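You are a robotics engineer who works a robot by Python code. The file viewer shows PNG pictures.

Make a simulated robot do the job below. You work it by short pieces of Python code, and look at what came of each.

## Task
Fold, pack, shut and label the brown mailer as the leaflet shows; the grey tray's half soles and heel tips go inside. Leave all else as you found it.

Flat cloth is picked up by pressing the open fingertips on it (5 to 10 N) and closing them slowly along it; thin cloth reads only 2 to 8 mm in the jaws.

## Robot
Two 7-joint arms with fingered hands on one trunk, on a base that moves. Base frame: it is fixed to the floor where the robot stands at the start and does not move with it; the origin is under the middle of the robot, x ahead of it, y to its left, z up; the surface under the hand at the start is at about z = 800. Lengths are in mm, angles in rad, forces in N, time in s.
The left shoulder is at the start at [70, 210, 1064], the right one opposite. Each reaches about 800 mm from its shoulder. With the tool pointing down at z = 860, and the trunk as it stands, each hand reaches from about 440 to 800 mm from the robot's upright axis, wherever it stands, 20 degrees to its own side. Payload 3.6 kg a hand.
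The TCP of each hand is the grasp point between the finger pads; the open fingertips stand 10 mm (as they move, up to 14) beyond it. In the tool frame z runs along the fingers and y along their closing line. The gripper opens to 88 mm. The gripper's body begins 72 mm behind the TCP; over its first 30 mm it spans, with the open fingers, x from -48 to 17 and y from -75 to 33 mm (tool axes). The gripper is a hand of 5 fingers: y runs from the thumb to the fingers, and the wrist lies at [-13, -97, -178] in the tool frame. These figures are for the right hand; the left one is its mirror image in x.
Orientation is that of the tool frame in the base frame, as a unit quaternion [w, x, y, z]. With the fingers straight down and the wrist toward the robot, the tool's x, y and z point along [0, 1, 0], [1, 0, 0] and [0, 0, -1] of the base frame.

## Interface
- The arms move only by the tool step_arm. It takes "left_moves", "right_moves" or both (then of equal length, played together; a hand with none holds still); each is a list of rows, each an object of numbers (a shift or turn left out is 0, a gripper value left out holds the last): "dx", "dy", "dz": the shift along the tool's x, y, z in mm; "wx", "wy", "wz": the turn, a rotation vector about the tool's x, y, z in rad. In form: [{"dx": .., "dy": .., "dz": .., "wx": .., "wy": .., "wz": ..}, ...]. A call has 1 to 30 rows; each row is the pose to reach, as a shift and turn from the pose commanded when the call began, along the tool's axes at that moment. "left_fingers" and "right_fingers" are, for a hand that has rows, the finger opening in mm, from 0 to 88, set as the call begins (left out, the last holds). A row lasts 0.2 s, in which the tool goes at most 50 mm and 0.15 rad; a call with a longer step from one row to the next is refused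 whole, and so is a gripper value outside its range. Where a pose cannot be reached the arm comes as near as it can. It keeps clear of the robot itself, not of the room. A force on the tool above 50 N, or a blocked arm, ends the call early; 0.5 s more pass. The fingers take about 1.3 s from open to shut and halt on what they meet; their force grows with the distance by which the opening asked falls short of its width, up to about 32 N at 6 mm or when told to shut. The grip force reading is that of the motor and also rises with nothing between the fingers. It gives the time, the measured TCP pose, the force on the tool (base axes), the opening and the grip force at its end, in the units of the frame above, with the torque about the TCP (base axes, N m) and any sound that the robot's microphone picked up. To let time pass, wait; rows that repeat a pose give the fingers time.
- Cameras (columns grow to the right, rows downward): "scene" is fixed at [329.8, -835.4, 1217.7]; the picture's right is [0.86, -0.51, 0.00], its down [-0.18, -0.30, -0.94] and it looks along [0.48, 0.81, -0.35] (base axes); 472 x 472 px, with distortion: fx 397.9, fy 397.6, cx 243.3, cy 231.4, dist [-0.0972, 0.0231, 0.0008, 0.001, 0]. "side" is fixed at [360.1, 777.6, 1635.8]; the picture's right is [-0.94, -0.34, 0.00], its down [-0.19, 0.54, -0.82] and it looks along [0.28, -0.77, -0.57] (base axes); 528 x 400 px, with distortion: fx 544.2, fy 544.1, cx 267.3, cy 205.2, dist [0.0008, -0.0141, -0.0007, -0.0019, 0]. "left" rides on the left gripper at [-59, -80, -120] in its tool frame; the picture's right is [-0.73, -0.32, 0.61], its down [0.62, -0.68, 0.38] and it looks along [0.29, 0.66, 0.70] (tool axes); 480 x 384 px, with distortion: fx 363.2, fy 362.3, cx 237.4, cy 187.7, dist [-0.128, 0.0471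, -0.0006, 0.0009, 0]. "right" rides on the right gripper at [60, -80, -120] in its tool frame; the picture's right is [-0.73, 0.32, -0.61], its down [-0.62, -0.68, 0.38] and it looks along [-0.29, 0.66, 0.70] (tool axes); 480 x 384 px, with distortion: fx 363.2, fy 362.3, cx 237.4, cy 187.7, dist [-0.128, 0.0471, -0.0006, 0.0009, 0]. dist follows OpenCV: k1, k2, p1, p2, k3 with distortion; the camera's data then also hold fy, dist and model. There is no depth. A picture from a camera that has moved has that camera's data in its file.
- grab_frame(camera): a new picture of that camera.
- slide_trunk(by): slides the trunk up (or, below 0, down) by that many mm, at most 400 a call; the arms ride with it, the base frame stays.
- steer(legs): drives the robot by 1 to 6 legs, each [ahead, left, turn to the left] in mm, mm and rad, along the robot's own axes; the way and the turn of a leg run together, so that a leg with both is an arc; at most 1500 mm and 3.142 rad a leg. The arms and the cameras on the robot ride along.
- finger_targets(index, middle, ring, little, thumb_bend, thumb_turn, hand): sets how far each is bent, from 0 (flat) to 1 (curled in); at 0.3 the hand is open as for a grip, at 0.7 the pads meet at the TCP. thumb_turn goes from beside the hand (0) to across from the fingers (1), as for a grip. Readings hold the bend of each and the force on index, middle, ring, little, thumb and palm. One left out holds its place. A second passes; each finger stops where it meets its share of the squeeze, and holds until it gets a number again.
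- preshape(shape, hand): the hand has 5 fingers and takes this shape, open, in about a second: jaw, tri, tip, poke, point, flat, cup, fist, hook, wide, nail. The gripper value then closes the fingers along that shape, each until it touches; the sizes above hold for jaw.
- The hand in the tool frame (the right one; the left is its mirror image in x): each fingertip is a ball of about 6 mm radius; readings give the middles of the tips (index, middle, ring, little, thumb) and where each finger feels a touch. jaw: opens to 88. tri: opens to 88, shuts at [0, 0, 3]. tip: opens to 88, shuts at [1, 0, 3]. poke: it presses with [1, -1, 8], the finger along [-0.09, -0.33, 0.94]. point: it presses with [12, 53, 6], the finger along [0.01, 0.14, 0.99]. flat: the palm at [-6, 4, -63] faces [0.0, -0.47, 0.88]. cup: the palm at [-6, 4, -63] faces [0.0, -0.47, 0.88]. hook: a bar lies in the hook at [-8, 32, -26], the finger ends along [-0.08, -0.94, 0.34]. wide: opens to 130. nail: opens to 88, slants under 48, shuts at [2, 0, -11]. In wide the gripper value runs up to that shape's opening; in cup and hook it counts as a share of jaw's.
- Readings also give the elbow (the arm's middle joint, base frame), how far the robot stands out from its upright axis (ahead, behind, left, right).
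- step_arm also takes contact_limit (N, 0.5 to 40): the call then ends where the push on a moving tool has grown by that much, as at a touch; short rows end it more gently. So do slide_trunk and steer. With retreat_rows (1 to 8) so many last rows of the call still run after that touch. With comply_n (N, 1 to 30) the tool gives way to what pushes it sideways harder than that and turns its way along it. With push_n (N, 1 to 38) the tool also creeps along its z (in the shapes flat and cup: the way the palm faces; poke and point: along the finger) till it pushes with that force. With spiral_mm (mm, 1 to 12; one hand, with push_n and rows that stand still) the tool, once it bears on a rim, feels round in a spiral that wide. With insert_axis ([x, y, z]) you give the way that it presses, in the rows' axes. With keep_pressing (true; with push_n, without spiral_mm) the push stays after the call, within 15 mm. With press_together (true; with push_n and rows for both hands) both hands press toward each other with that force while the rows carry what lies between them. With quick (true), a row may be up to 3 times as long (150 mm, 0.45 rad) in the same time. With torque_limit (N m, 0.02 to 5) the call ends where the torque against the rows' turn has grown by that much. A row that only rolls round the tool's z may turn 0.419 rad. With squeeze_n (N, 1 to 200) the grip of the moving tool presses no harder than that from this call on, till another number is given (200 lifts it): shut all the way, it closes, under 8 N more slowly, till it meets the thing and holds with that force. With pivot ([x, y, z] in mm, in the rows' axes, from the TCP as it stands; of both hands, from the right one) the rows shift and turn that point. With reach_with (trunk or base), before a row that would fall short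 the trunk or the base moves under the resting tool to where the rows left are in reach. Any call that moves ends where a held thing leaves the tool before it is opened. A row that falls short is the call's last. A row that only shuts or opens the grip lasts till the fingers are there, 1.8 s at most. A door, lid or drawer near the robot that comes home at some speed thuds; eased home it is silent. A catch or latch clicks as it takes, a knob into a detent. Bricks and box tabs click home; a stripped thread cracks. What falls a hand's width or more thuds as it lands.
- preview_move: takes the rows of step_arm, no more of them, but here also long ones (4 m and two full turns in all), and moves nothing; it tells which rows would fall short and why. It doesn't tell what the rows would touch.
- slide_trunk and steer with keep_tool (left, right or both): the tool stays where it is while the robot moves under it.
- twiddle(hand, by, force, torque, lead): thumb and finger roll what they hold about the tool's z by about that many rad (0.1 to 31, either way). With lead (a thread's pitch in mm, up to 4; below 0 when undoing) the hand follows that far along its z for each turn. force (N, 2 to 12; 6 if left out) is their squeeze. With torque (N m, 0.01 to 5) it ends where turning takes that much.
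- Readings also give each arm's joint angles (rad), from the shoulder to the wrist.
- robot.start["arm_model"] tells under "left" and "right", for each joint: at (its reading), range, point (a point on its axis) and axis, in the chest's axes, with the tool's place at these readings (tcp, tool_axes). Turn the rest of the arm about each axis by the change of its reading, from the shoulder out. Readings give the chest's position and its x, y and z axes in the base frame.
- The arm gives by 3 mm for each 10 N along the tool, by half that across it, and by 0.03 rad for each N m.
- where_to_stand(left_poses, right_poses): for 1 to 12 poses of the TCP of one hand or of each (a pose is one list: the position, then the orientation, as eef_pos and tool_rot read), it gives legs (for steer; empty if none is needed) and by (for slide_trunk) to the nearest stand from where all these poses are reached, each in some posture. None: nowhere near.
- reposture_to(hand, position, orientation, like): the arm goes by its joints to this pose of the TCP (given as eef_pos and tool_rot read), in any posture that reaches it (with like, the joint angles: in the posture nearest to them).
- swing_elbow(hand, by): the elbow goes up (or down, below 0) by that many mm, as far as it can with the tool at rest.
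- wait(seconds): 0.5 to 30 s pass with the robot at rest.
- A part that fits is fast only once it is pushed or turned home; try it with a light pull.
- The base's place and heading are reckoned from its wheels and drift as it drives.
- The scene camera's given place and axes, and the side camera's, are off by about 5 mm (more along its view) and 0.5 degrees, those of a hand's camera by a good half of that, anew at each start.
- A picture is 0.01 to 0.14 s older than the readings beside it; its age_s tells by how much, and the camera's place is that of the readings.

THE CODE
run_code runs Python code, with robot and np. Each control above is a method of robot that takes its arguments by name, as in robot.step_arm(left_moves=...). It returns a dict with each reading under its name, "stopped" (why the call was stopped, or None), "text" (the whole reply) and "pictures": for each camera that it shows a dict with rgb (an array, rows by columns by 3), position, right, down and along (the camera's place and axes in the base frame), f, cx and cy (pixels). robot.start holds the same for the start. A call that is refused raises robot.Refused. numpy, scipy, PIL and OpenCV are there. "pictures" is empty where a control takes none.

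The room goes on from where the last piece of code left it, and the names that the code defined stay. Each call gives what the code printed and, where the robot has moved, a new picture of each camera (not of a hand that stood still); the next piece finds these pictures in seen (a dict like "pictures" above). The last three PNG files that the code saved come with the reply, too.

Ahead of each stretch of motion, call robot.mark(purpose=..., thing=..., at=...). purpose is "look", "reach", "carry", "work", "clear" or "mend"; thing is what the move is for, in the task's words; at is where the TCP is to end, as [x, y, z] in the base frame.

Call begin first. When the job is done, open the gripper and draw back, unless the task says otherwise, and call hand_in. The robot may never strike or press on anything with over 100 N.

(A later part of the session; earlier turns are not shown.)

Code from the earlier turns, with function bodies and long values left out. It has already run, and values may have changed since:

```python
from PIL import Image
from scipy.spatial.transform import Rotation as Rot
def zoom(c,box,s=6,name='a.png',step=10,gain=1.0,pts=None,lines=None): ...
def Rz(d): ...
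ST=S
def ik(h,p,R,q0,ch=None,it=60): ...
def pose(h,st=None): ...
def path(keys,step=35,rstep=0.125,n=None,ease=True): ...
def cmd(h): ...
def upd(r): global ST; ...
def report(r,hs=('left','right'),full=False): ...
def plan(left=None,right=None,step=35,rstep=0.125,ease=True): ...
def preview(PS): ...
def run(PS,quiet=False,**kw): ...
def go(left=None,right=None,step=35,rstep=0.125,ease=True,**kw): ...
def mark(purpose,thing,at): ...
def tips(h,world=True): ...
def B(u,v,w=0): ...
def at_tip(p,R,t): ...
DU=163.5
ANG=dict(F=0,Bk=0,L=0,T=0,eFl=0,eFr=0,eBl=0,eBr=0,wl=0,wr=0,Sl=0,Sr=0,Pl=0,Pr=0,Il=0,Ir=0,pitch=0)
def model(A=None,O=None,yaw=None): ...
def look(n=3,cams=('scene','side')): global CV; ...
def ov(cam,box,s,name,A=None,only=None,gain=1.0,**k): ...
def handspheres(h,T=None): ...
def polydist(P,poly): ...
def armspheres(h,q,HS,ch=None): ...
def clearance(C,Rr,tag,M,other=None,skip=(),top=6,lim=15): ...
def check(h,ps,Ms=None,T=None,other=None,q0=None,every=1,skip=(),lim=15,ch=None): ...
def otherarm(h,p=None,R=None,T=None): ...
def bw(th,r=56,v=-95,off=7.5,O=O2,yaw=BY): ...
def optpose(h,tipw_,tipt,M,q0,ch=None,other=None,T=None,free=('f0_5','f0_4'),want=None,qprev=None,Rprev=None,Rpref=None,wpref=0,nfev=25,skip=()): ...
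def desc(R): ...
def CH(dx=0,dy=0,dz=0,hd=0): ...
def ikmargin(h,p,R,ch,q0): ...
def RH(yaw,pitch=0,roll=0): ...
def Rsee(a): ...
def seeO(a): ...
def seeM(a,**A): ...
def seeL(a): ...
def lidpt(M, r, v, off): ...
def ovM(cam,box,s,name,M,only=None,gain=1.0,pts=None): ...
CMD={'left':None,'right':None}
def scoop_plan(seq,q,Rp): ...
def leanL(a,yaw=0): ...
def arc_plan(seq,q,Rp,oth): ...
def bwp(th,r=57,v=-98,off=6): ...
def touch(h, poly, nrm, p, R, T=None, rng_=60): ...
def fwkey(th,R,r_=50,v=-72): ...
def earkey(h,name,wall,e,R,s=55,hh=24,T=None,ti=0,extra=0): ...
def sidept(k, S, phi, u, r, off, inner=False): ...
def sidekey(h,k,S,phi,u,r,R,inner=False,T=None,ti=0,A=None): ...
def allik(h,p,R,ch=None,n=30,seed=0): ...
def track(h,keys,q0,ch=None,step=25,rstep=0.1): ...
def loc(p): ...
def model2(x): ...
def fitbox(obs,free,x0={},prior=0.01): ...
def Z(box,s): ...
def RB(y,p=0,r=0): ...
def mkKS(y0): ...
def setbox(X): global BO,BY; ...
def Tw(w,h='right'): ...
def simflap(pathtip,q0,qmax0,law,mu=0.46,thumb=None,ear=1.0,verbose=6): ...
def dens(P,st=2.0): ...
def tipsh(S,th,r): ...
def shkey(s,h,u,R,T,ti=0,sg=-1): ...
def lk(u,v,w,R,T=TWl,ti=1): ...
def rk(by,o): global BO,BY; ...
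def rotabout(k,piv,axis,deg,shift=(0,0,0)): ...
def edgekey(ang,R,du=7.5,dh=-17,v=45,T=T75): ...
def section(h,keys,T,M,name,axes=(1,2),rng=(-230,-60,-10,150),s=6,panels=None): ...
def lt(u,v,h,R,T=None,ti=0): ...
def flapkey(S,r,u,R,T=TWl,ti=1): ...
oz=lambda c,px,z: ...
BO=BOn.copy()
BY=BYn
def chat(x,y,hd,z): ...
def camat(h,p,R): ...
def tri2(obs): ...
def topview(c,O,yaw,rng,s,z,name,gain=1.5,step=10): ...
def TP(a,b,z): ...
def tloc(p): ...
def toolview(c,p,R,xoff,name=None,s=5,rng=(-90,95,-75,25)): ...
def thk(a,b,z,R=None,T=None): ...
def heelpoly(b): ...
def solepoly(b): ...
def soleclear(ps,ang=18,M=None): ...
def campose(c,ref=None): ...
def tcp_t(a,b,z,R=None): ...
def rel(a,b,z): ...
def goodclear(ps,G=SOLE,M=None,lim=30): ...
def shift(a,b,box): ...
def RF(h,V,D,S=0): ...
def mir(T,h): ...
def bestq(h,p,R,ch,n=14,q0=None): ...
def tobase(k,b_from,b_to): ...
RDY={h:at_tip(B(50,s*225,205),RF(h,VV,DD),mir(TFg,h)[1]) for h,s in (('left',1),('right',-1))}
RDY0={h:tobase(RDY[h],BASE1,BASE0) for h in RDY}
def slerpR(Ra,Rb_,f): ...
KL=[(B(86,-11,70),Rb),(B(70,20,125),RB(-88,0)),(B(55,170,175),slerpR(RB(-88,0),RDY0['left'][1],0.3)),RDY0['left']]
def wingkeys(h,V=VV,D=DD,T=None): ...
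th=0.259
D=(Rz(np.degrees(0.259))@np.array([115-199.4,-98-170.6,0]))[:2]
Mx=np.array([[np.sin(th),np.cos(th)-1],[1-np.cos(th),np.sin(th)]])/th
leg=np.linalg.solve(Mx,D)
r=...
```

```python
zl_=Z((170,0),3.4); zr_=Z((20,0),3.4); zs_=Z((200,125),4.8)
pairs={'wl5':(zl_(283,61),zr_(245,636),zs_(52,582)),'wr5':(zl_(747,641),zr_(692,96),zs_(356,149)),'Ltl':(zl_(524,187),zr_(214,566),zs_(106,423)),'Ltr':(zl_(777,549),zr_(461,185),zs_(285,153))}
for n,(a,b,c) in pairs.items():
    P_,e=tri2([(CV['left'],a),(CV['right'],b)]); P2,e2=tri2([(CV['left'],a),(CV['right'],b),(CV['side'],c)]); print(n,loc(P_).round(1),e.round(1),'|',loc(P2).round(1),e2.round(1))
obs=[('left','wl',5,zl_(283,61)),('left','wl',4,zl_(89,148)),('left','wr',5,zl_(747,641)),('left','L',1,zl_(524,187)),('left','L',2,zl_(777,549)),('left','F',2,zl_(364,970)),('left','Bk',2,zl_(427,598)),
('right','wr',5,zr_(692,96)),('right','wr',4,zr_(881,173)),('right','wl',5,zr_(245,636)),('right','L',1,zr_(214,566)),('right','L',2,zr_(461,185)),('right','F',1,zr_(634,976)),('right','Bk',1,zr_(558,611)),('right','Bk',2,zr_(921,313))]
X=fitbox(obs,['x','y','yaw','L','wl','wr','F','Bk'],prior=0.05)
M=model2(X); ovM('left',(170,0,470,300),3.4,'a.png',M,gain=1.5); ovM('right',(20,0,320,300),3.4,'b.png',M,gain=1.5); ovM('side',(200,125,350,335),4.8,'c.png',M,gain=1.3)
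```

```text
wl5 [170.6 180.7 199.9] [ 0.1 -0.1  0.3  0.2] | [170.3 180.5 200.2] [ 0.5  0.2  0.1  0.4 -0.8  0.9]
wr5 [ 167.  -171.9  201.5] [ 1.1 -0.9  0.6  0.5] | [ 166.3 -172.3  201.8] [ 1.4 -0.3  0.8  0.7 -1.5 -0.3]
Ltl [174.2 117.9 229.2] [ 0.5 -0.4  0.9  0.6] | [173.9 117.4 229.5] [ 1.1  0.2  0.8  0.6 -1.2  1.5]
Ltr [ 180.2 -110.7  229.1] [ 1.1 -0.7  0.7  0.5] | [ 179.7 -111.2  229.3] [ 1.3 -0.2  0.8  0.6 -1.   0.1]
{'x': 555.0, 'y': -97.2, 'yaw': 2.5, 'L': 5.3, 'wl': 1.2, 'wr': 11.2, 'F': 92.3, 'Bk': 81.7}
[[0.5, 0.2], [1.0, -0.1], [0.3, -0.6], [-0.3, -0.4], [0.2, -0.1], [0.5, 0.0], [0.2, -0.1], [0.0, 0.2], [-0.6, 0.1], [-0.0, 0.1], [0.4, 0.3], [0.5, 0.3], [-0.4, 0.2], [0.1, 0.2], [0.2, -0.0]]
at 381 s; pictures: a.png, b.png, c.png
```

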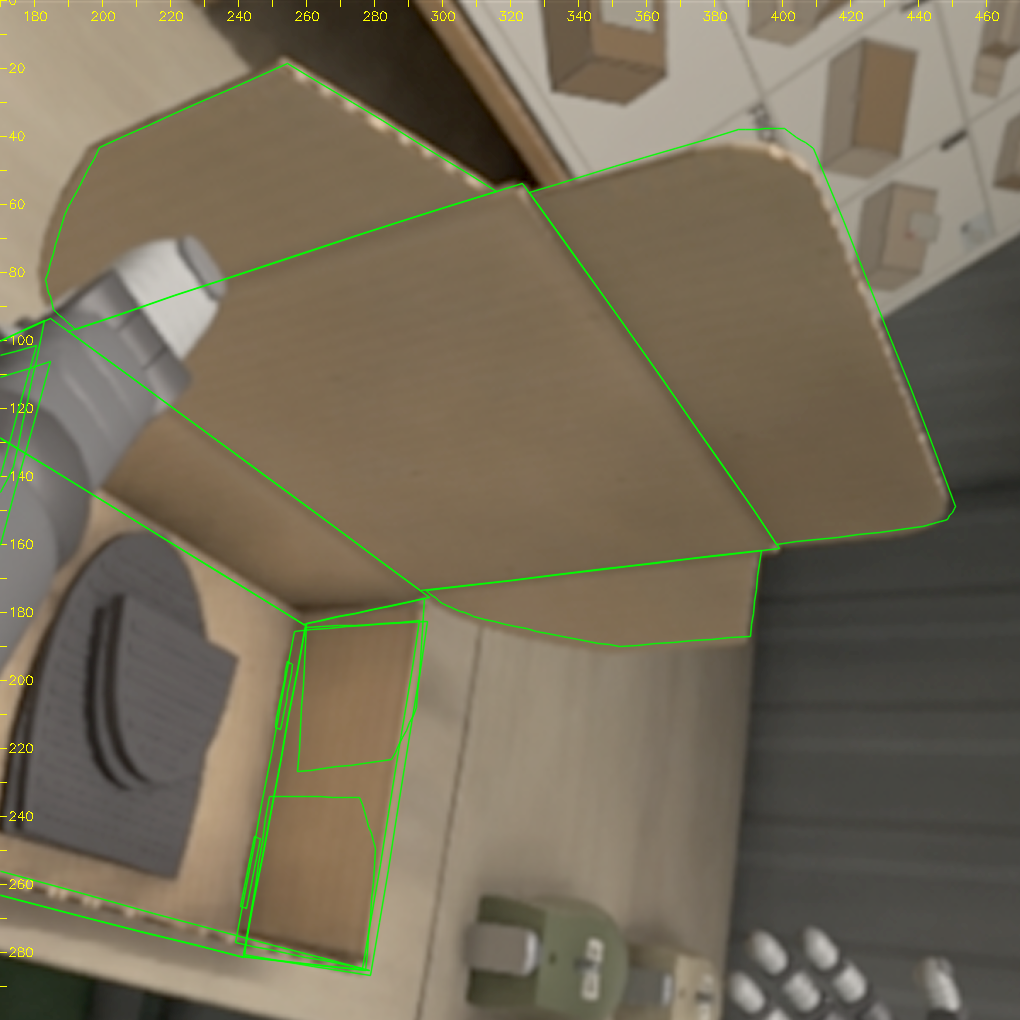

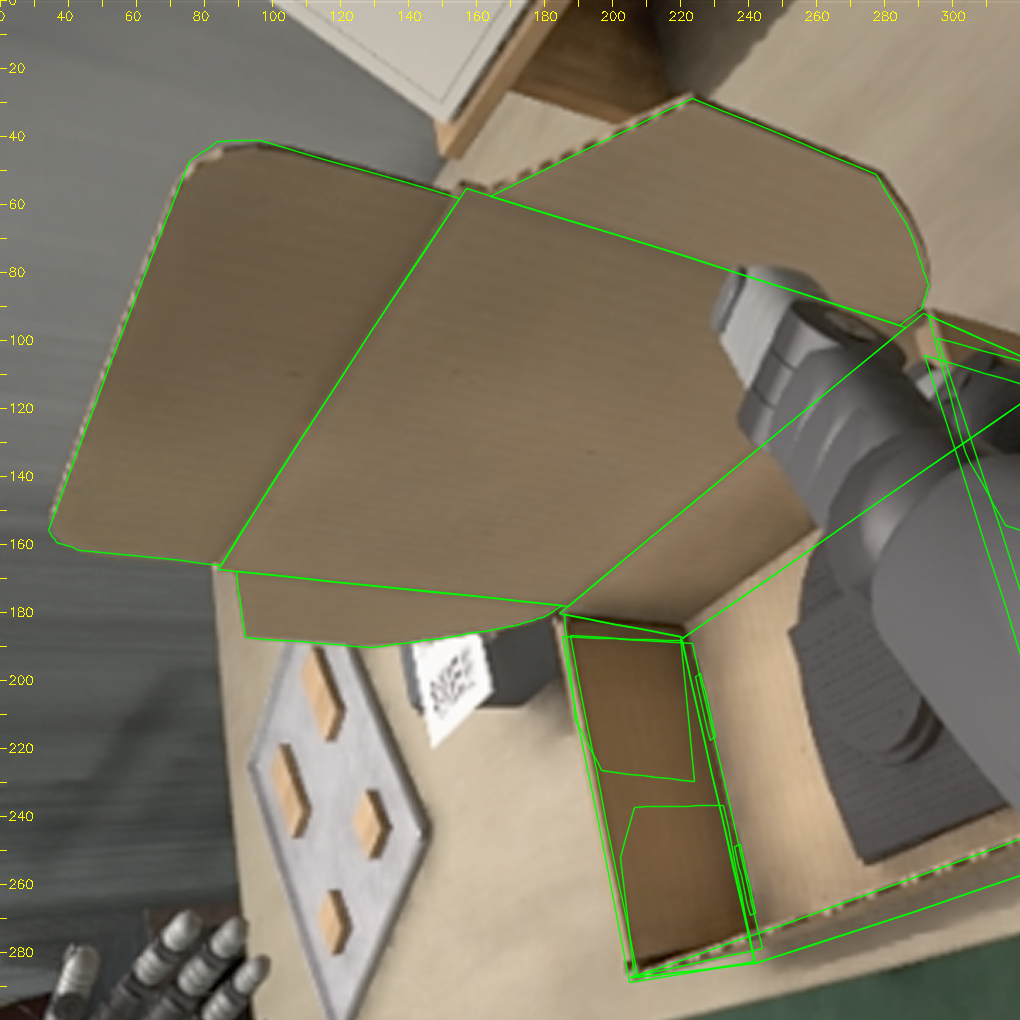

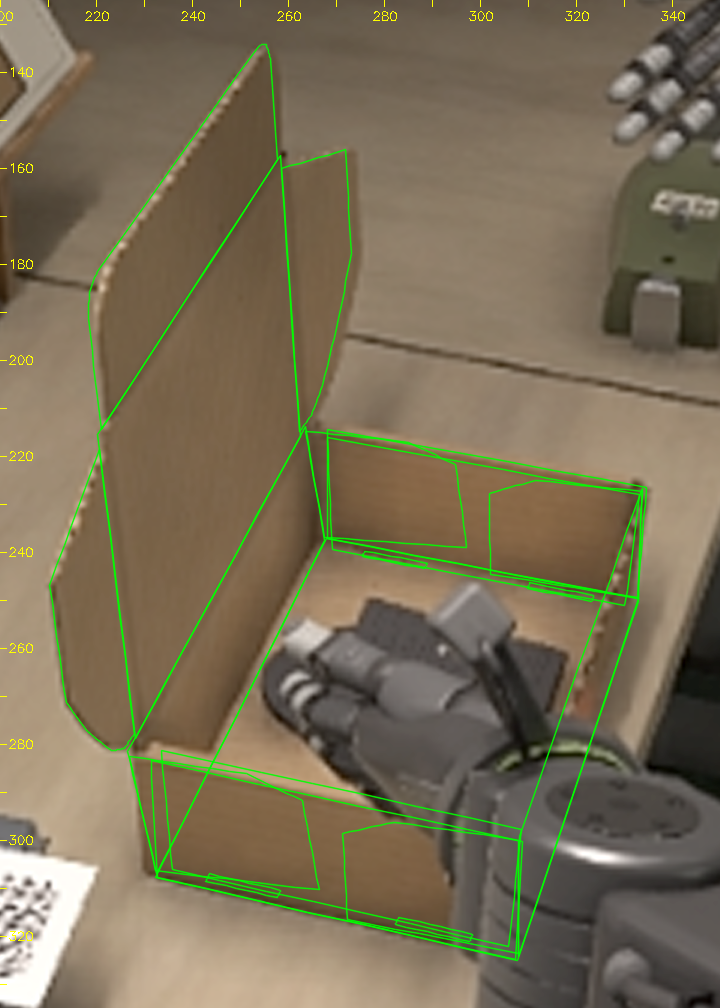

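```python
X=fitbox(obs,['y','yaw','L','wl','wr','F','Bk'],x0={'x':560.5},prior=0.05)
setbox(X); ANG['T']=3.; print(BO,BY,ANG)
ov('left',(170,0,470,300),3.4,'a.png',gain=1.5); ov('right',(20,0,320,300),3.4,'b.png',gain=1.5)
TF={h:np.array(ST[h+'_fingertips'],float) for h in ('left','right')}
for h in TF:
    p,R=pose(h); print(h,[np.round(loc(t)) for t in tips(h)])
# finger geometry: see the right hand's fingers from the left camera and the side camera
zoom(CV['side'],(320,80,420,165),9,'c.png',gain=1.3,step=5,pts=tips('right'))
```

```text
{'y': -96.9, 'yaw': 2.5, 'L': 0.8, 'wl': 1.3, 'wr': 11.2, 'F': 87.8, 'Bk': 86.2}
[[0.7, 0.2], [1.2, -0.1], [0.4, -0.5], [-0.0, -0.4], [0.4, -0.0], [0.5, 0.1], [0.3, -0.1], [-0.2, 0.2], [-0.7, 0.1], [-0.1, 0.2], [0.2, 0.3], [0.3, 0.4], [-0.4, 0.2], [-0.0, 0.2], [0.1, -0.1]]
[560.5 -96.9 803. ] 2.5097885330006315 {'F': 87.7939540320541, 'Bk': 86.22319854879528, 'L': 0.8182862632074099, 'T': 3.0, 'eFl': 90.0, 'eFr': 90.0, 'eBl': 90.0, 'eBr': 90.0, 'wl': 1.3065511738867732, 'wr': 11.248847450642144, 'Sl': 90.0, 'Sr': 90.0, 'Pl': 90.0, 'Pr': 90.0, 'Il': 90.0, 'Ir': 90.0, 'pitch': 0.0}
left [array([ 56., 225., 223.]), array([ 52., 222., 204.]), array([ 34., 226., 194.]), array([  7., 235., 193.]), array([ 49., 246., 264.])]
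right [array([  43., -223.,  227.]), array([  39., -221.,  206.]), array([  21., -225.,  198.]), array([  -7., -233.,  197.]), array([  38., -248.,  269.])]
at 381 s; pictures: a.png, b.png, c.png
```

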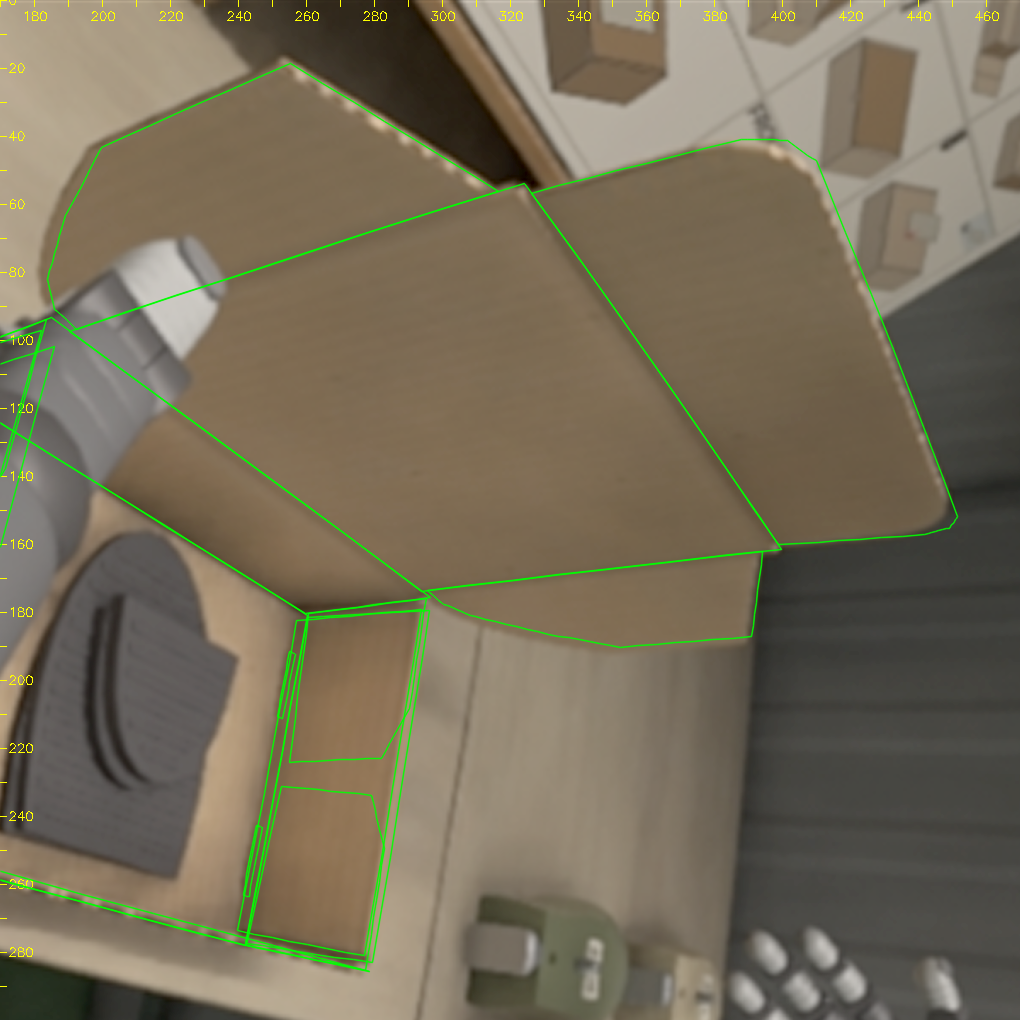

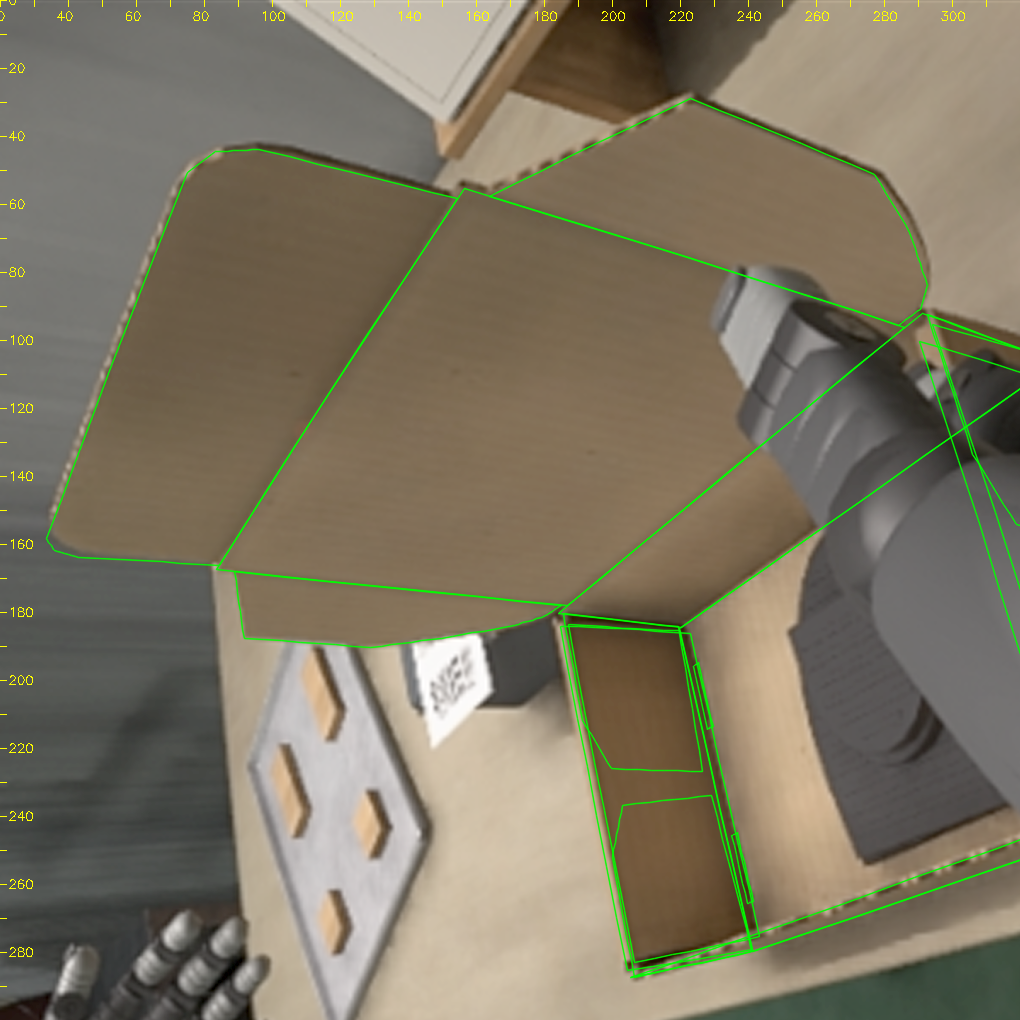

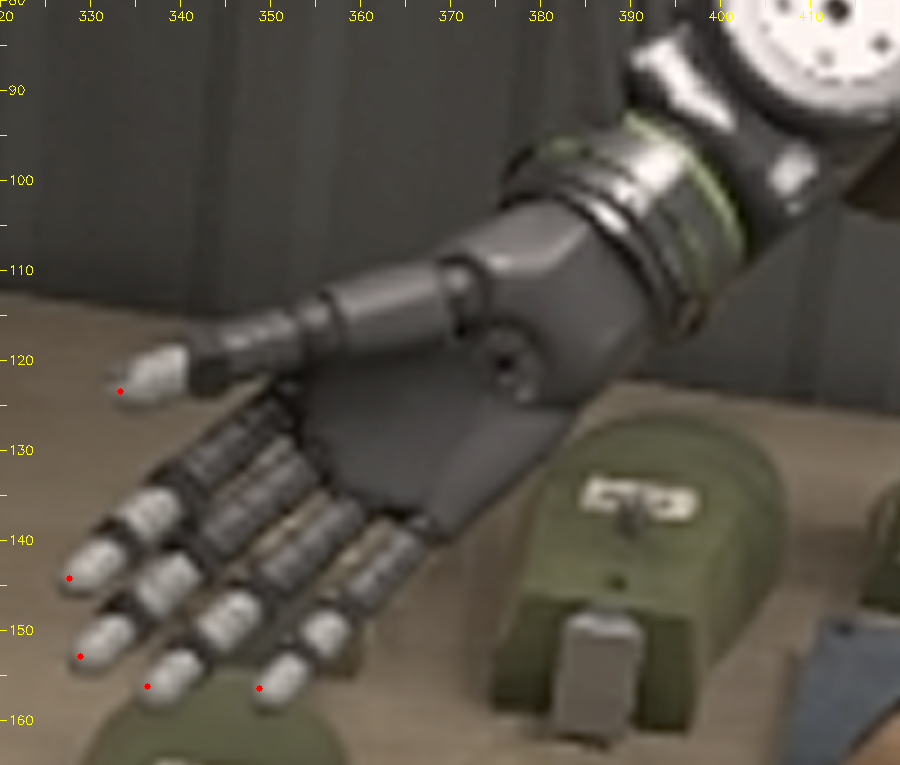

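```python
U_,V_,W_=np.eye(3)
def lidframe(tot,Bk=None):
    Bk=ANG['Bk'] if Bk is None else Bk; b=np.radians(Bk); t=np.radians(tot)
    return np.array([DU+70.5*np.cos(b),0,70.5*np.sin(b)]),np.array([np.cos(t),0,np.sin(t)]),np.array([-np.sin(t),0,np.cos(t)])
def wkey(h,th,tot,V=20,D=12,ell=12,sc=118,off=(0,0,0)):
    s=1 if h=='left' else -1; R=RF(h,V,D); Rl=Rz(-BY)@R
    a=np.radians(28.1+14); g=Rl@np.array([0,np.cos(a),np.sin(a)])
    oL,dL,nL=lidframe(tot); t=np.radians(th); e=s*V_*np.cos(t)+nL*np.sin(t); o=s*V_*np.sin(t)-nL*np.cos(t)
    Hw=oL+s*115*V_+sc*dL
    g0=Rz(-BY)@RF(h,V,D)@np.array([0,np.cos(a),np.sin(a)]); th1=90-np.degrees(np.arctan2(abs(g0[1]),g0[0]))
    if th<=th1:
        m=np.cross(g,dL); m/=np.linalg.norm(m); m*=np.sign(m[1]*s); tip=Hw+59.5*e+7.8*m+ell*(g-dL*(g@dL))
    else: tip=Hw+(59.5-ell*0.98-6.3*np.radians(th-th1))*e+7.8*o
    tip=tip+np.array([off[0],s*off[1],off[2]])
    return at_tip(B(*tip),R,TF[h][1])
TOT0=ANG['Bk']+ANG['L']
SEQ=[(1,TOT0),(8,TOT0+4),(18,TOT0+7),(30,95),(45,95),(60,95),(75,95),(88,95),(100,96)]
SEQ2=[(100,96),(100,105),(99,115),(98,125),(97,136)]
def Mof(th,tot,T=3): return model({'wl':th,'wr':th,'L':tot-ANG['Bk'],'T':T})
qs={}
for h in ('left','right'):
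    KA=[wkey(h,1,TOT0,off=(-45,38,8)),wkey(h,1,TOT0,off=(10,22,0)),wkey(h,1,TOT0,off=(11,1,0))]
    K=[wkey(h,*a) for a in SEQ]+[wkey(h,*a) for a in SEQ2[1:]]
    o=track(h,[cmd(h)]+KA+K,ST[h+'_joint angles'],step=30,rstep=0.12); print(h,[round(float(w),2) for _,w in o]); print(np.round(o[2][0],2),np.round(o[-5][0],2),np.round(o[-1][0],2))
    if h=='left':
        for k,a in zip(K,SEQ+SEQ2[1:]): print(a,loc(k[0]+k[1]@TF[h][1]).round(1))
    check(h,path([cmd(h)]+KA,30),model(),TF[h],None,lim=10,every=2)
    check(h,K,[Mof(*a) for a in SEQ+SEQ2[1:]],TF[h],None,lim=12,q0=o[2][0],every=1 if h=='left' else 4)
```

```text
left [0.23, 0.57, 0.66, 0.61, 0.55, 0.49, 0.44, 0.39, 0.35, 0.33, 0.32, 0.31, 0.27, 0.25, 0.25, 0.28]
[ 0.7  1.1 -1.   1.9  2.1 -0.1  0.7] [ 1.   1.2 -1.5  2.2  2.4  0.3  0.5] [ 0.7  1.2 -1.5  2.2  2.   0.5  0.7]
(1, 87.0414848120027) [187.4 174.2 187.5]
(8, 91.0414848120027) [171.8 173.6 188.4]
(18, 94.0414848120027) [155.5 171.3 187.7]
(30, 95) [142.2 166.2 186.5]
(45, 95) [129.9 156.7 185.5]
(60, 95) [121.  145.4 184.7]
(75, 95) [116.  134.3 184.2]
(88, 95) [114.2 124.3 184.1]
(100, 96) [112.5 115.2 183.1]
(100, 105) [ 95.5 115.2 173.1]
(99, 115) [ 78.7 116.  158.8]
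(98, 125) [ 64.6 116.7 141.9]
(97, 136) [ 52.8 117.5 120.8]
0 [ 542.  111. 1064.] ik 0/0 m0.13 j5 []
2 [ 572.  101. 1040.] ik 0/0 m0.05 j5 []
4 [ 618.   88. 1023.] ik 0/0 m0.17 j5 []
6 [ 669.   70. 1017.] ik 0/0 m0.24 j5 []
7 [ 670.   55. 1017.] ik 0/0 m0.25 j5 [(3.8, 'wl', 'f3_5')]
0 [ 659.   54. 1017.] ik 0/0 m0.61 j4 [(-3.4, 'wl', 'f2_5')]
1 [ 644.   52. 1017.] ik 0/0 m0.55 j4 [(-4.4, 'wl', 'f2_5')]
2 [ 627.   49. 1017.] ik 0/0 m0.49 j4 [(-5.0, 'wl', 'f2_5')]
3 [ 614.   44. 1016.] ik 0/0 m0.44 j4 [(-4.9, 'wl', 'f2_5')]
4 [ 603.   34. 1015.] ik 0/0 m0.39 j4 [(-4.5, 'wl', 'f2_5')]
5 [ 594.   22. 1014.] ik 0/0 m0.35 j4 [(-3.2, 'wl', 'f2_5')]
6 [ 590.   11. 1013.] ik 0/0 m0.33 j4 [(0.3, 'wl', 'f2_5')]
7 [ 588.    1. 1013.] ik 0/0 m0.32 j4 [(0.8, 'wl', 'f1_5')]
8 [ 587.   -9. 1012.] ik 0/0 m0.31 j4 [(0.8, 'wl', 'f1_5')]
9 [ 570.   -9. 1002.] ik 0/0 m0.27 j4 [(0.8, 'wl', 'f1_5')]
10 [553.  -9. 988.] ik 0/0 m0.25 j4 [(0.8, 'wl', 'f1_5')]
11 [539.  -9. 971.] ik 0/0 m0.25 j4 [(0.8, 'wl', 'f1_5')]
12 [527.  -9. 950.] ik 0/0 m0.28 j4 [(0.8, 'wl', 'f1_5')]
right [0.45, 0.72, 0.8, 0.75, 0.68, 0.62, 0.56, 0.51, 0.46, 0.44, 0.42, 0.41, 0.37, 0.35, 0.34, 0.36]
[ 0.4  0.7 -0.4  1.7  1.7 -0.6  0.9] [ 0.2  0.8 -0.4  2.1  1.2 -0.5  1.3] [-0.1  0.9 -0.5  2.1  1.4 -0.2  1.1]
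0 [ 552. -306. 1065.] ik 0/0 m0.43 j4 []
2 [ 587. -295. 1040.] ik 0/0 m0.49 j4 []
4 [ 638. -279. 1024.] ik 0/0 m0.64 j4 []
6 [ 685. -256. 1017.] ik 0/0 m0.81 j4 []
7 [ 685. -241. 1017.] ik 0/0 m0.80 j4 [(1.1, 'wr', 'f3_5')]
0 [ 674. -241. 1017.] ik 0/0 m0.75 j4 [(-4.0, 'wr', 'f2_5')]
4 [ 616. -226. 1015.] ik 0/0 m0.51 j4 [(-4.8, 'wr', 'f2_5')]
8 [ 596. -185. 1013.] ik 0/0 m0.41 j4 [(0.8, 'wr', 'f1_5')]
12 [ 537. -190.  950.] ik 0/0 m0.36 j4 [(-0.4, 'wr', 'f0_5')]
at 381 s; pictures: none, as the robot has not moved
```

```python
def fcaps(h,k):
    a=np.radians(28.1+14); g=np.array([0,np.cos(a),np.sin(a)]); T=TF[h]
    C=np.array([T[i]-g*l for i in range(4) for l in np.arange(0,31,1.5)]); return k[0]+C@k[1].T
def wkey2(h,th,tot,off=(0,0,0),**kw):
    s=1 if h=='left' else -1; kw=dict(dict(V=20,D=8,ell=19,sc=115),**kw)
    k=wkey(h,th,tot,**kw); poly=Mof(th,tot)['w'+h[0]]
    for _ in range(4):
        d=polydist(fcaps(h,k),poly)-7.5; k=(k[0]-Rz(BY)@np.array([0.45*(th<60),s*0.89,0])*d.min(),k[1])
    wkey2.who=(d.argmin()//21,(d.argmin()%21)*1.5)
    return (k[0]+Rz(BY)@np.array([off[0],s*off[1],off[2]]),k[1])
KW={};KA={}
for h in ('left','right'):
    KA[h]=[wkey2(h,1,TOT0,off=(-55,42,8)),wkey2(h,1,TOT0,off=(2,22,0)),wkey2(h,1,TOT0,off=(9,2,0))]
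    KW[h]=[]
    for a in SEQ+SEQ2[1:]:
        k=wkey2(h,*a); KW[h].append(k); print(h,a,loc(k[0]+k[1]@TF[h][1]).round(1),wkey2.who)
    check(h,path([cmd(h)]+KA[h],20),model(),TF[h],None,lim=10,every=2)
PA=plan(left=KA['left'],right=KA['right'],step=32)
preview({h:PA[h]+KW[h] for h in KW})
```

```text
left (1, 87.0414848120027) [194.8 173.7 184.2] (np.int64(2), np.float64(9.0))
left (8, 91.0414848120027) [179.7 173.7 185.5] (np.int64(2), np.float64(9.0))
left (18, 94.0414848120027) [163.7 171.7 185.2] (np.int64(2), np.float64(7.5))
left (30, 95) [150.3 166.6 184. ] (np.int64(2), np.float64(7.5))
left (45, 95) [137.9 156.8 183. ] (np.int64(2), np.float64(7.5))
left (60, 95) [127.1 145.5 182.2] (np.int64(2), np.float64(0.0))
left (75, 95) [122.8 132.5 181.8] (np.int64(2), np.float64(0.0))
left (88, 95) [121.2 123.8 181.7] (np.int64(1), np.float64(0.0))
left (100, 96) [119.5 116.1 180.9] (np.int64(1), np.float64(0.0))
left (100, 105) [102.8 116.1 171.9] (np.int64(1), np.float64(0.0))
left (99, 115) [ 86.1 116.7 159. ] (np.int64(1), np.float64(0.0))
left (98, 125) [ 71.9 117.4 143.3] (np.int64(1), np.float64(0.0))
left (97, 136) [ 59.7 118.  123.6] (np.int64(1), np.float64(0.0))
0 [ 541.  112. 1064.] ik 0/0 m0.10 j5 []
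2 [ 560.  107. 1038.] ik 0/0 m0.03 j5 []
4 [ 591.   98. 1021.] ik 0/0 m0.26 j5 []
6 [ 626.   89. 1012.] ik 0/0 m0.35 j5 []
8 [ 661.   79. 1008.] ik 0/0 m0.39 j5 []
10 [ 674.   56. 1007.] ik 0/0 m0.43 j5 [(0.0, 'wl', 'f3_5')]
right (1, 87.0414848120027) [ 195.1 -174.3  184.2] (np.int64(2), np.float64(9.0))
right (8, 91.0414848120027) [ 180.  -174.1  185.5] (np.int64(2), np.float64(9.0))
right (18, 94.0414848120027) [ 163.9 -172.1  185.2] (np.int64(2), np.float64(7.5))
right (30, 95) [ 150.5 -166.9  184. ] (np.int64(2), np.float64(7.5))
right (45, 95) [ 138.1 -157.1  183. ] (np.int64(2), np.float64(7.5))
right (60, 95) [ 127.1 -146.   182.2] (np.int64(2), np.float64(0.0))
right (75, 95) [ 122.8 -133.6  181.8] (np.int64(0), np.float64(0.0))
right (88, 95) [ 121.2 -123.8  181.7] (np.int64(0), np.float64(0.0))
right (100, 96) [ 119.5 -116.1  180.9] (np.int64(1), np.float64(0.0))
right (100, 105) [ 102.8 -116.1  171.9] (np.int64(1), np.float64(0.0))
right (99, 115) [  86.1 -116.9  159. ] (np.int64(0), np.float64(0.0))
right (98, 125) [  71.9 -118.   143.3] (np.int64(0), np.float64(0.0))
right (97, 136) [  59.7 -119.   123.6] (np.int64(0), np.float64(0.0))
0 [ 550. -307. 1064.] ik 0/0 m0.43 j4 []
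2 [ 575. -301. 1038.] ik 0/0 m0.48 j4 []
4 [ 608. -291. 1022.] ik 0/0 m0.57 j4 []
6 [ 643. -281. 1013.] ik 0/0 m0.70 j4 []
8 [ 678. -267. 1008.] ik 0/0 m0.79 j6 []
10 [ 689. -242. 1008.] ik 0/0 m0.83 j6 [(4.9, 'wr', 'f3_5')]
22 rows; left hand would fall short: row 3, 4, 5, 6, 7, 8, 9, 10, 11, 12, 13, 14 (row 3: joint 5 at its end (1 is at the shoulder); short by 17.0 mm and 0.105 rad; another posture of the arm reaches the last pose; with reach_with the robot looks for a place from which the rows are in reach)
left fingertips at the last pose, as now bent (base frame): [[609.0, 26.0, 944.0], [616.0, 23.0, 925.0], [606.0, 26.0, 908.0], [581.0, 29.0, 892.0], [577.0, 38.0, 975.0]]
right fingertips at the last pose, as now bent (base frame): [[618.0, -215.0, 947.0], [625.0, -214.0, 927.0], [614.0, -217.0, 910.0], [590.0, -223.0, 895.0], [588.0, -234.0, 981.0]]
at 381 s; pictures: scene, side
```

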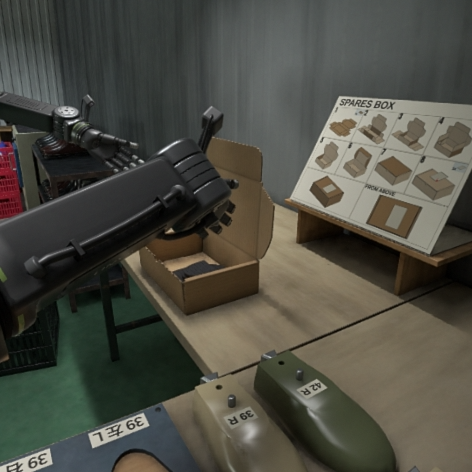

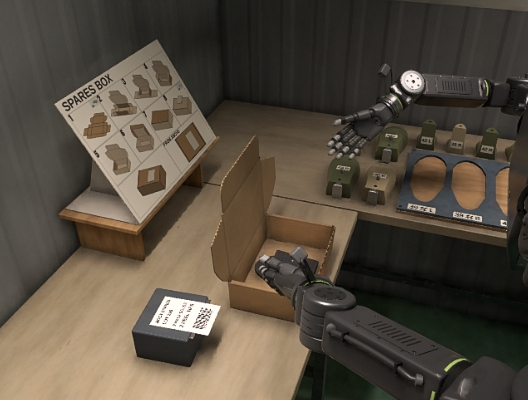

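```python
def quat(R): return [float(x) for x in np.roll(Rot.from_matrix(R).as_quat(),1)]
for h in ('left','right'):
    KA[h]=[wkey2(h,1,TOT0,off=(-55,42,8)),wkey2(h,1,TOT0,off=(0,24,0)),wkey2(h,1,TOT0,off=(6,7,0))]
qT=ik('left',*KA['left'][0],np.array([0.25,0.8,-0.3,1.95,1.7,-0.55,0.95]))[0]; print(qT.round(2))
o=track('left',KA['left']+KW['left'][1:],qT,step=30,rstep=0.12); print([round(float(w),2) for _,w in o])
q0=np.array(ST['left_joint angles']); HS=handspheres('left')
for f in np.linspace(0,1,6):
    C,Rr,tag,P_,Rm,pts=armspheres('left',q0+(qT-q0)*f,HS); print('  ',P_.round(),desc(Rm),pts[3].round(),clearance(C,Rr,tag,model(),lim=70,top=2))
mark('reach','brown mailer: left wing of the lid',KA['left'][2][0])
r=upd(robot.reposture_to(hand='left',position=[float(x) for x in KA['left'][0][0]],orientation=quat(KA['left'][0][1]),like=[float(x) for x in qT])); CMD['left']=None; report(r,['left'])
PA=plan(left=KA['left'][1:],right=KA['right'],step=32)
preview({h:PA[h]+KW[h][1:] for h in KW})
```

```text
[-0.   0.9 -0.1  2.   1.8 -0.4  0.8]
[0.59, 0.69, 0.6, 0.54, 0.49, 0.44, 0.4, 0.38, 0.37, 0.36, 0.32, 0.3, 0.3, 0.32]
   [ 539.  115. 1071.] yaw -1 pitch 40 roll -91 [ 206.  421. 1200.] []
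   [ 549.   93. 1060.] yaw -4 pitch 33 roll -90 [ 222.  418. 1156.] []
   [ 561.   78. 1052.] yaw -4 pitch 25 roll -89 [ 229.  409. 1112.] []
   [ 576.   73. 1043.] yaw -1 pitch 18 roll -89 [ 229.  394. 1068.] [(60.6, 'wl', 'f1_5')]
   [ 593.   77. 1032.] yaw 4 pitch 12 roll -89 [ 221.  373. 1026.] [(43.9, 'wl', 'f1_5')]
   [ 608.   93. 1015.] yaw 11 pitch 8 roll -89 [206. 348. 988.] [(44.8, 'wl', 'f1_5')]
t 382.6 stopped None [] {}
  left [610.0, 92.5, 1014.8] F [0.3, 0.1, 0.3] w 80.7 ff [0.1, 0.0, 0.1, 0.0, 0.1, 0.0]  q [-0.04, 0.95, -0.15, 2.02, 1.89, -0.35, 0.72]
21 rows; every row is in reach
left fingertips at the last pose, as now bent (base frame): [[606.0, 27.0, 946.0], [613.0, 25.0, 926.0], [603.0, 27.0, 910.0], [582.0, 36.0, 893.0], [574.0, 40.0, 975.0]]
right fingertips at the last pose, as now bent (base frame): [[621.0, -220.0, 947.0], [627.0, -216.0, 927.0], [617.0, -220.0, 909.0], [595.0, -228.0, 894.0], [590.0, -236.0, 975.0]]
at 383 s; pictures: scene, left, side
```

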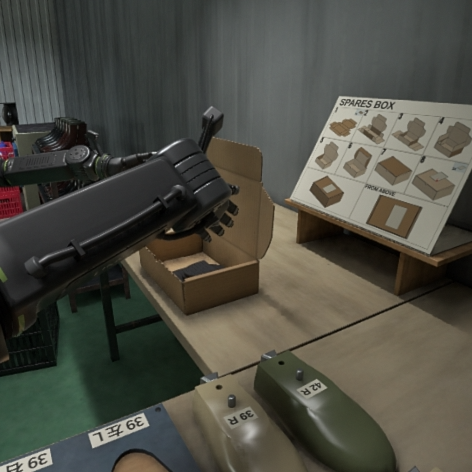

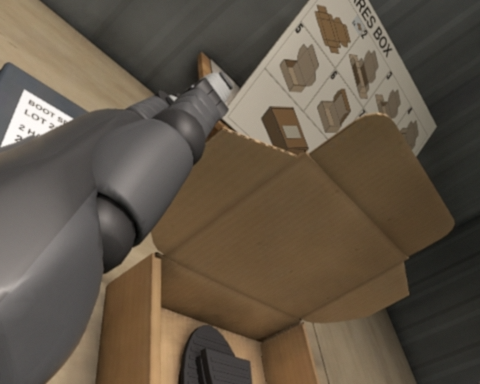

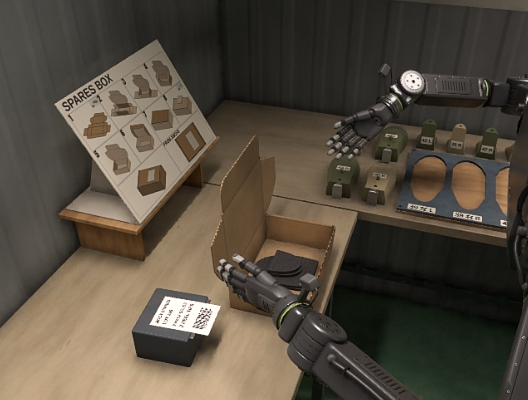

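```python
mark('reach','brown mailer: both wings of the lid',KA['right'][2][0])
r=run(PA)
TF={h:np.array(ST[h+'_fingertips'],float) for h in ('left','right')}; print(TF)
print([np.round(loc(tips(h)[1]),1) for h in TF])
if not r['stopped']:
    S1=[(4,TOT0+2),(10,TOT0+4.5),(18,TOT0+7),(27,95),(36,95)]
    P={h:[wkey2(h,*a) for a in S1] for h in TF}
    mark('work','brown mailer: fold both wings in',wkey2('right',100,96)[0])
    r=run(P)
print([np.round(loc(tips(h)[1]),1) for h in TF])
look(3,('scene','side','left','right')); M=Mof(36,95)
ovM('left',(100,0,480,384),2.2,'a.png',M,only=('wl','wr','L','T'),gain=1.5); ovM('right',(0,0,380,384),2.2,'b.png',M,only=('wl','wr','L','T'),gain=1.5); ovM('side',(190,120,360,335),4.5,'c.png',M,gain=1.3)
```

```text
t 385.6 stopped None [] {"left joints allow a turn about the tool's z of": [1.571, -2.094], "right joints allow a turn about the tool's z of": [1.745, -1.396]}
  left [669.6, 62.6, 1009.2] F [-0.3, -0.6, -0.1] w 80.7 ff [0.1, 0.0, 0.1, 0.0, 0.0, 0.0]  err [-1.1  2.   1.7] 0.4deg q [0.27, 0.84, -0.39, 1.84, 1.72, -0.36, 0.84]
  right [686.0, -247.4, 1006.6] F [0.4, 0.5, 0.4] w 80.6 ff [0.1, 0.0, 0.0, 0.0, 0.0, 0.0]  err [-0.   0.  -1.6] 0.1deg q [0.36, 0.66, -0.34, 1.68, 1.76, -0.6, 0.68]
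{'left': array([[ -8.8,  79.3, -19.5],
       [  8.4,  88.9, -15.8],
       [ 27.7,  81.5, -19.9],
       [ 45.3,  63.3, -30.6],
       [-34.3,  47.1, -39.4]]), 'right': array([[ 10.7,  80.6, -21.1],
       [ -9.2,  89.4, -15.1],
       [-28. ,  82.7, -19.1],
       [-46.2,  65. , -31.1],
       [ 34. ,  48.2, -40.2]])}
[array([199.7, 183.2, 186.3]), array([ 203. , -183.3,  182.3])]
t 387.1 stopped None [] {'left_touch': [[-6.1, 83.1, -19.4], [9.6, 89.1, -19.9], None, None, None], 'right_touch': [None, None, [-27.2, 72.5, -27.6], None, None], "left joints allow a turn about the tool's z of": [0.0, -2.443], "right joints allow a turn about the tool's z of": [2.094, -1.571]}
  left [613.2, 43.8, 1008.4] F [1.1, 3.7, 1.4] w 80.7 ff [0.8, 3.5, 0.0, 0.0, 0.0, 0.0]  err [-2.6  3.3  1.6] 0.9deg q [0.11, 0.95, -0.4, 2.07, 1.37, -0.21, 1.2]
  right [626.9, -231.4, 1007.4] F [0.4, -4.0, 0.1] w 80.6 ff [0.1, 0.3, 3.3, 0.0, 0.1, 0.0]  err [-0.1 -2.2 -0.3] 0.5deg q [0.19, 0.79, -0.35, 1.95, 1.65, -0.44, 0.86]
[array([145.3, 173.7, 185.8]), array([ 144.6, -167.4,  183.3])]
at 387 s; pictures: scene, right, left, side, a.png, b.png, c.png
```

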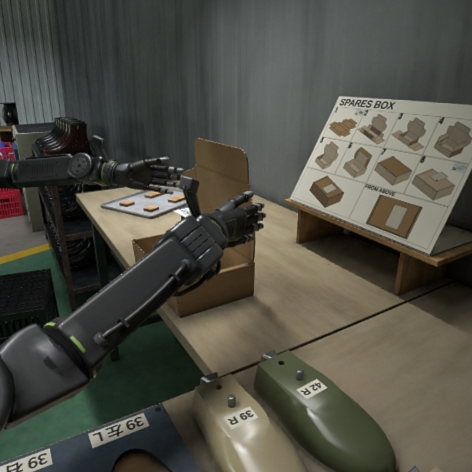

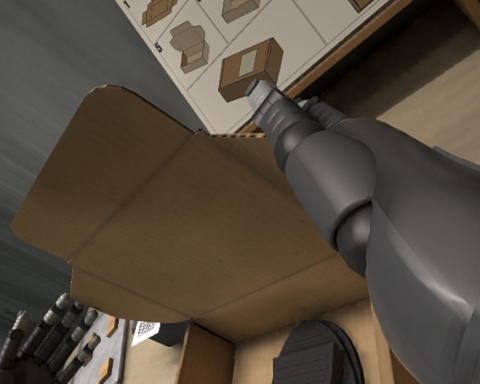

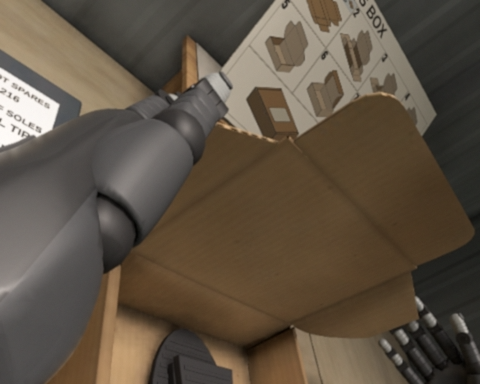

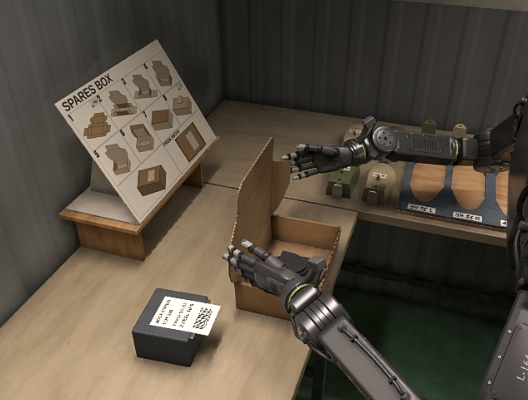

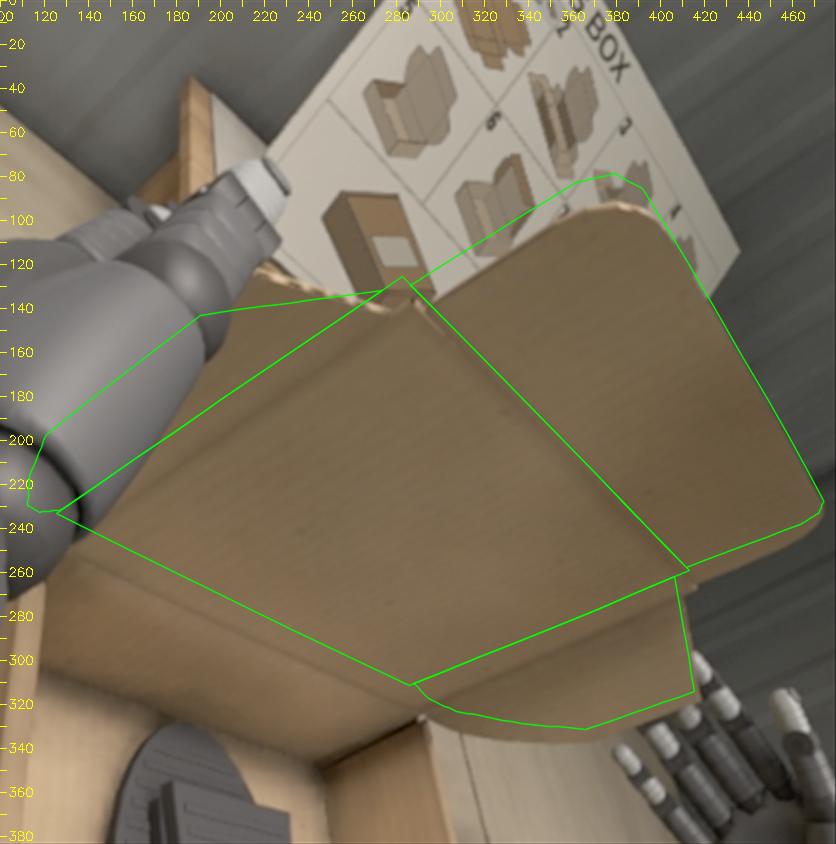

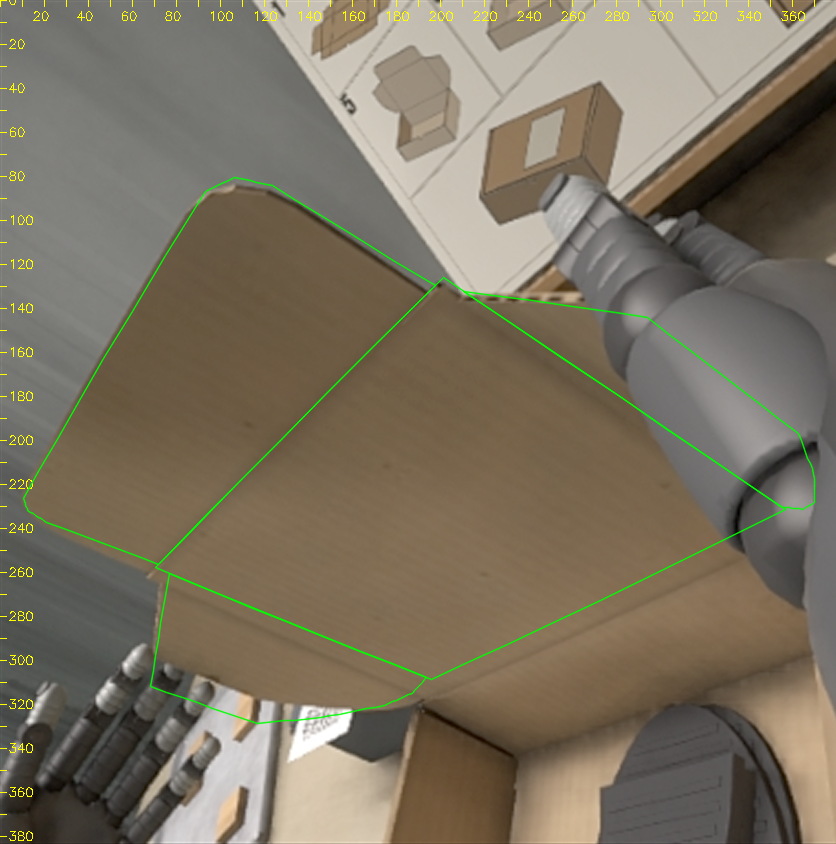

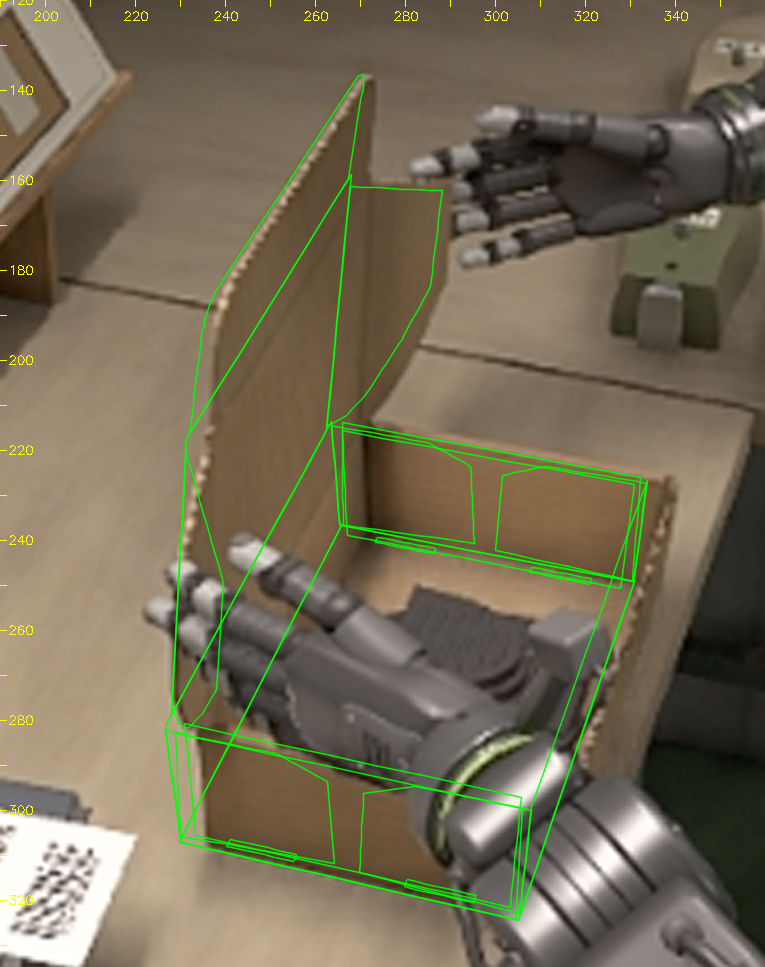

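```python
look(8,('scene','side','left','right')); V15=dict(CV)
zoom(CV['left'],(180,70,480,384),3.2,'a.png',gain=1.7)
zoom(CV['right'],(0,70,300,384),3.2,'b.png',gain=1.7)
a=zoom(CV['side'],(215,125,355,335),4.6,None,gain=1.3); b=zoom(CV['scene'],(125,125,275,335),4.6,None,gain=1.3)
Image.fromarray(np.hstack([a,b])).save('c.png')
print(ST['left_ft_force'],ST['right_ft_force'],ST['left_fingertips'],ST['right_fingertips'])
```

```text
[1.1, 3.7, 1.4] [0.4, -4.0, 0.1] [[-10.3, 80.7, -20.7], [8.0, 92.7, -21.3], [27.7, 81.5, -19.9], [45.3, 63.3, -30.6], [-34.3, 47.1, -39.4]] [[10.7, 80.6, -21.1], [-9.3, 89.8, -17.0], [-27.2, 84.3, -22.6], [-46.2, 65.0, -31.1], [34.0, 48.2, -40.2]]
at 387 s; pictures: a.png, b.png, c.png
```

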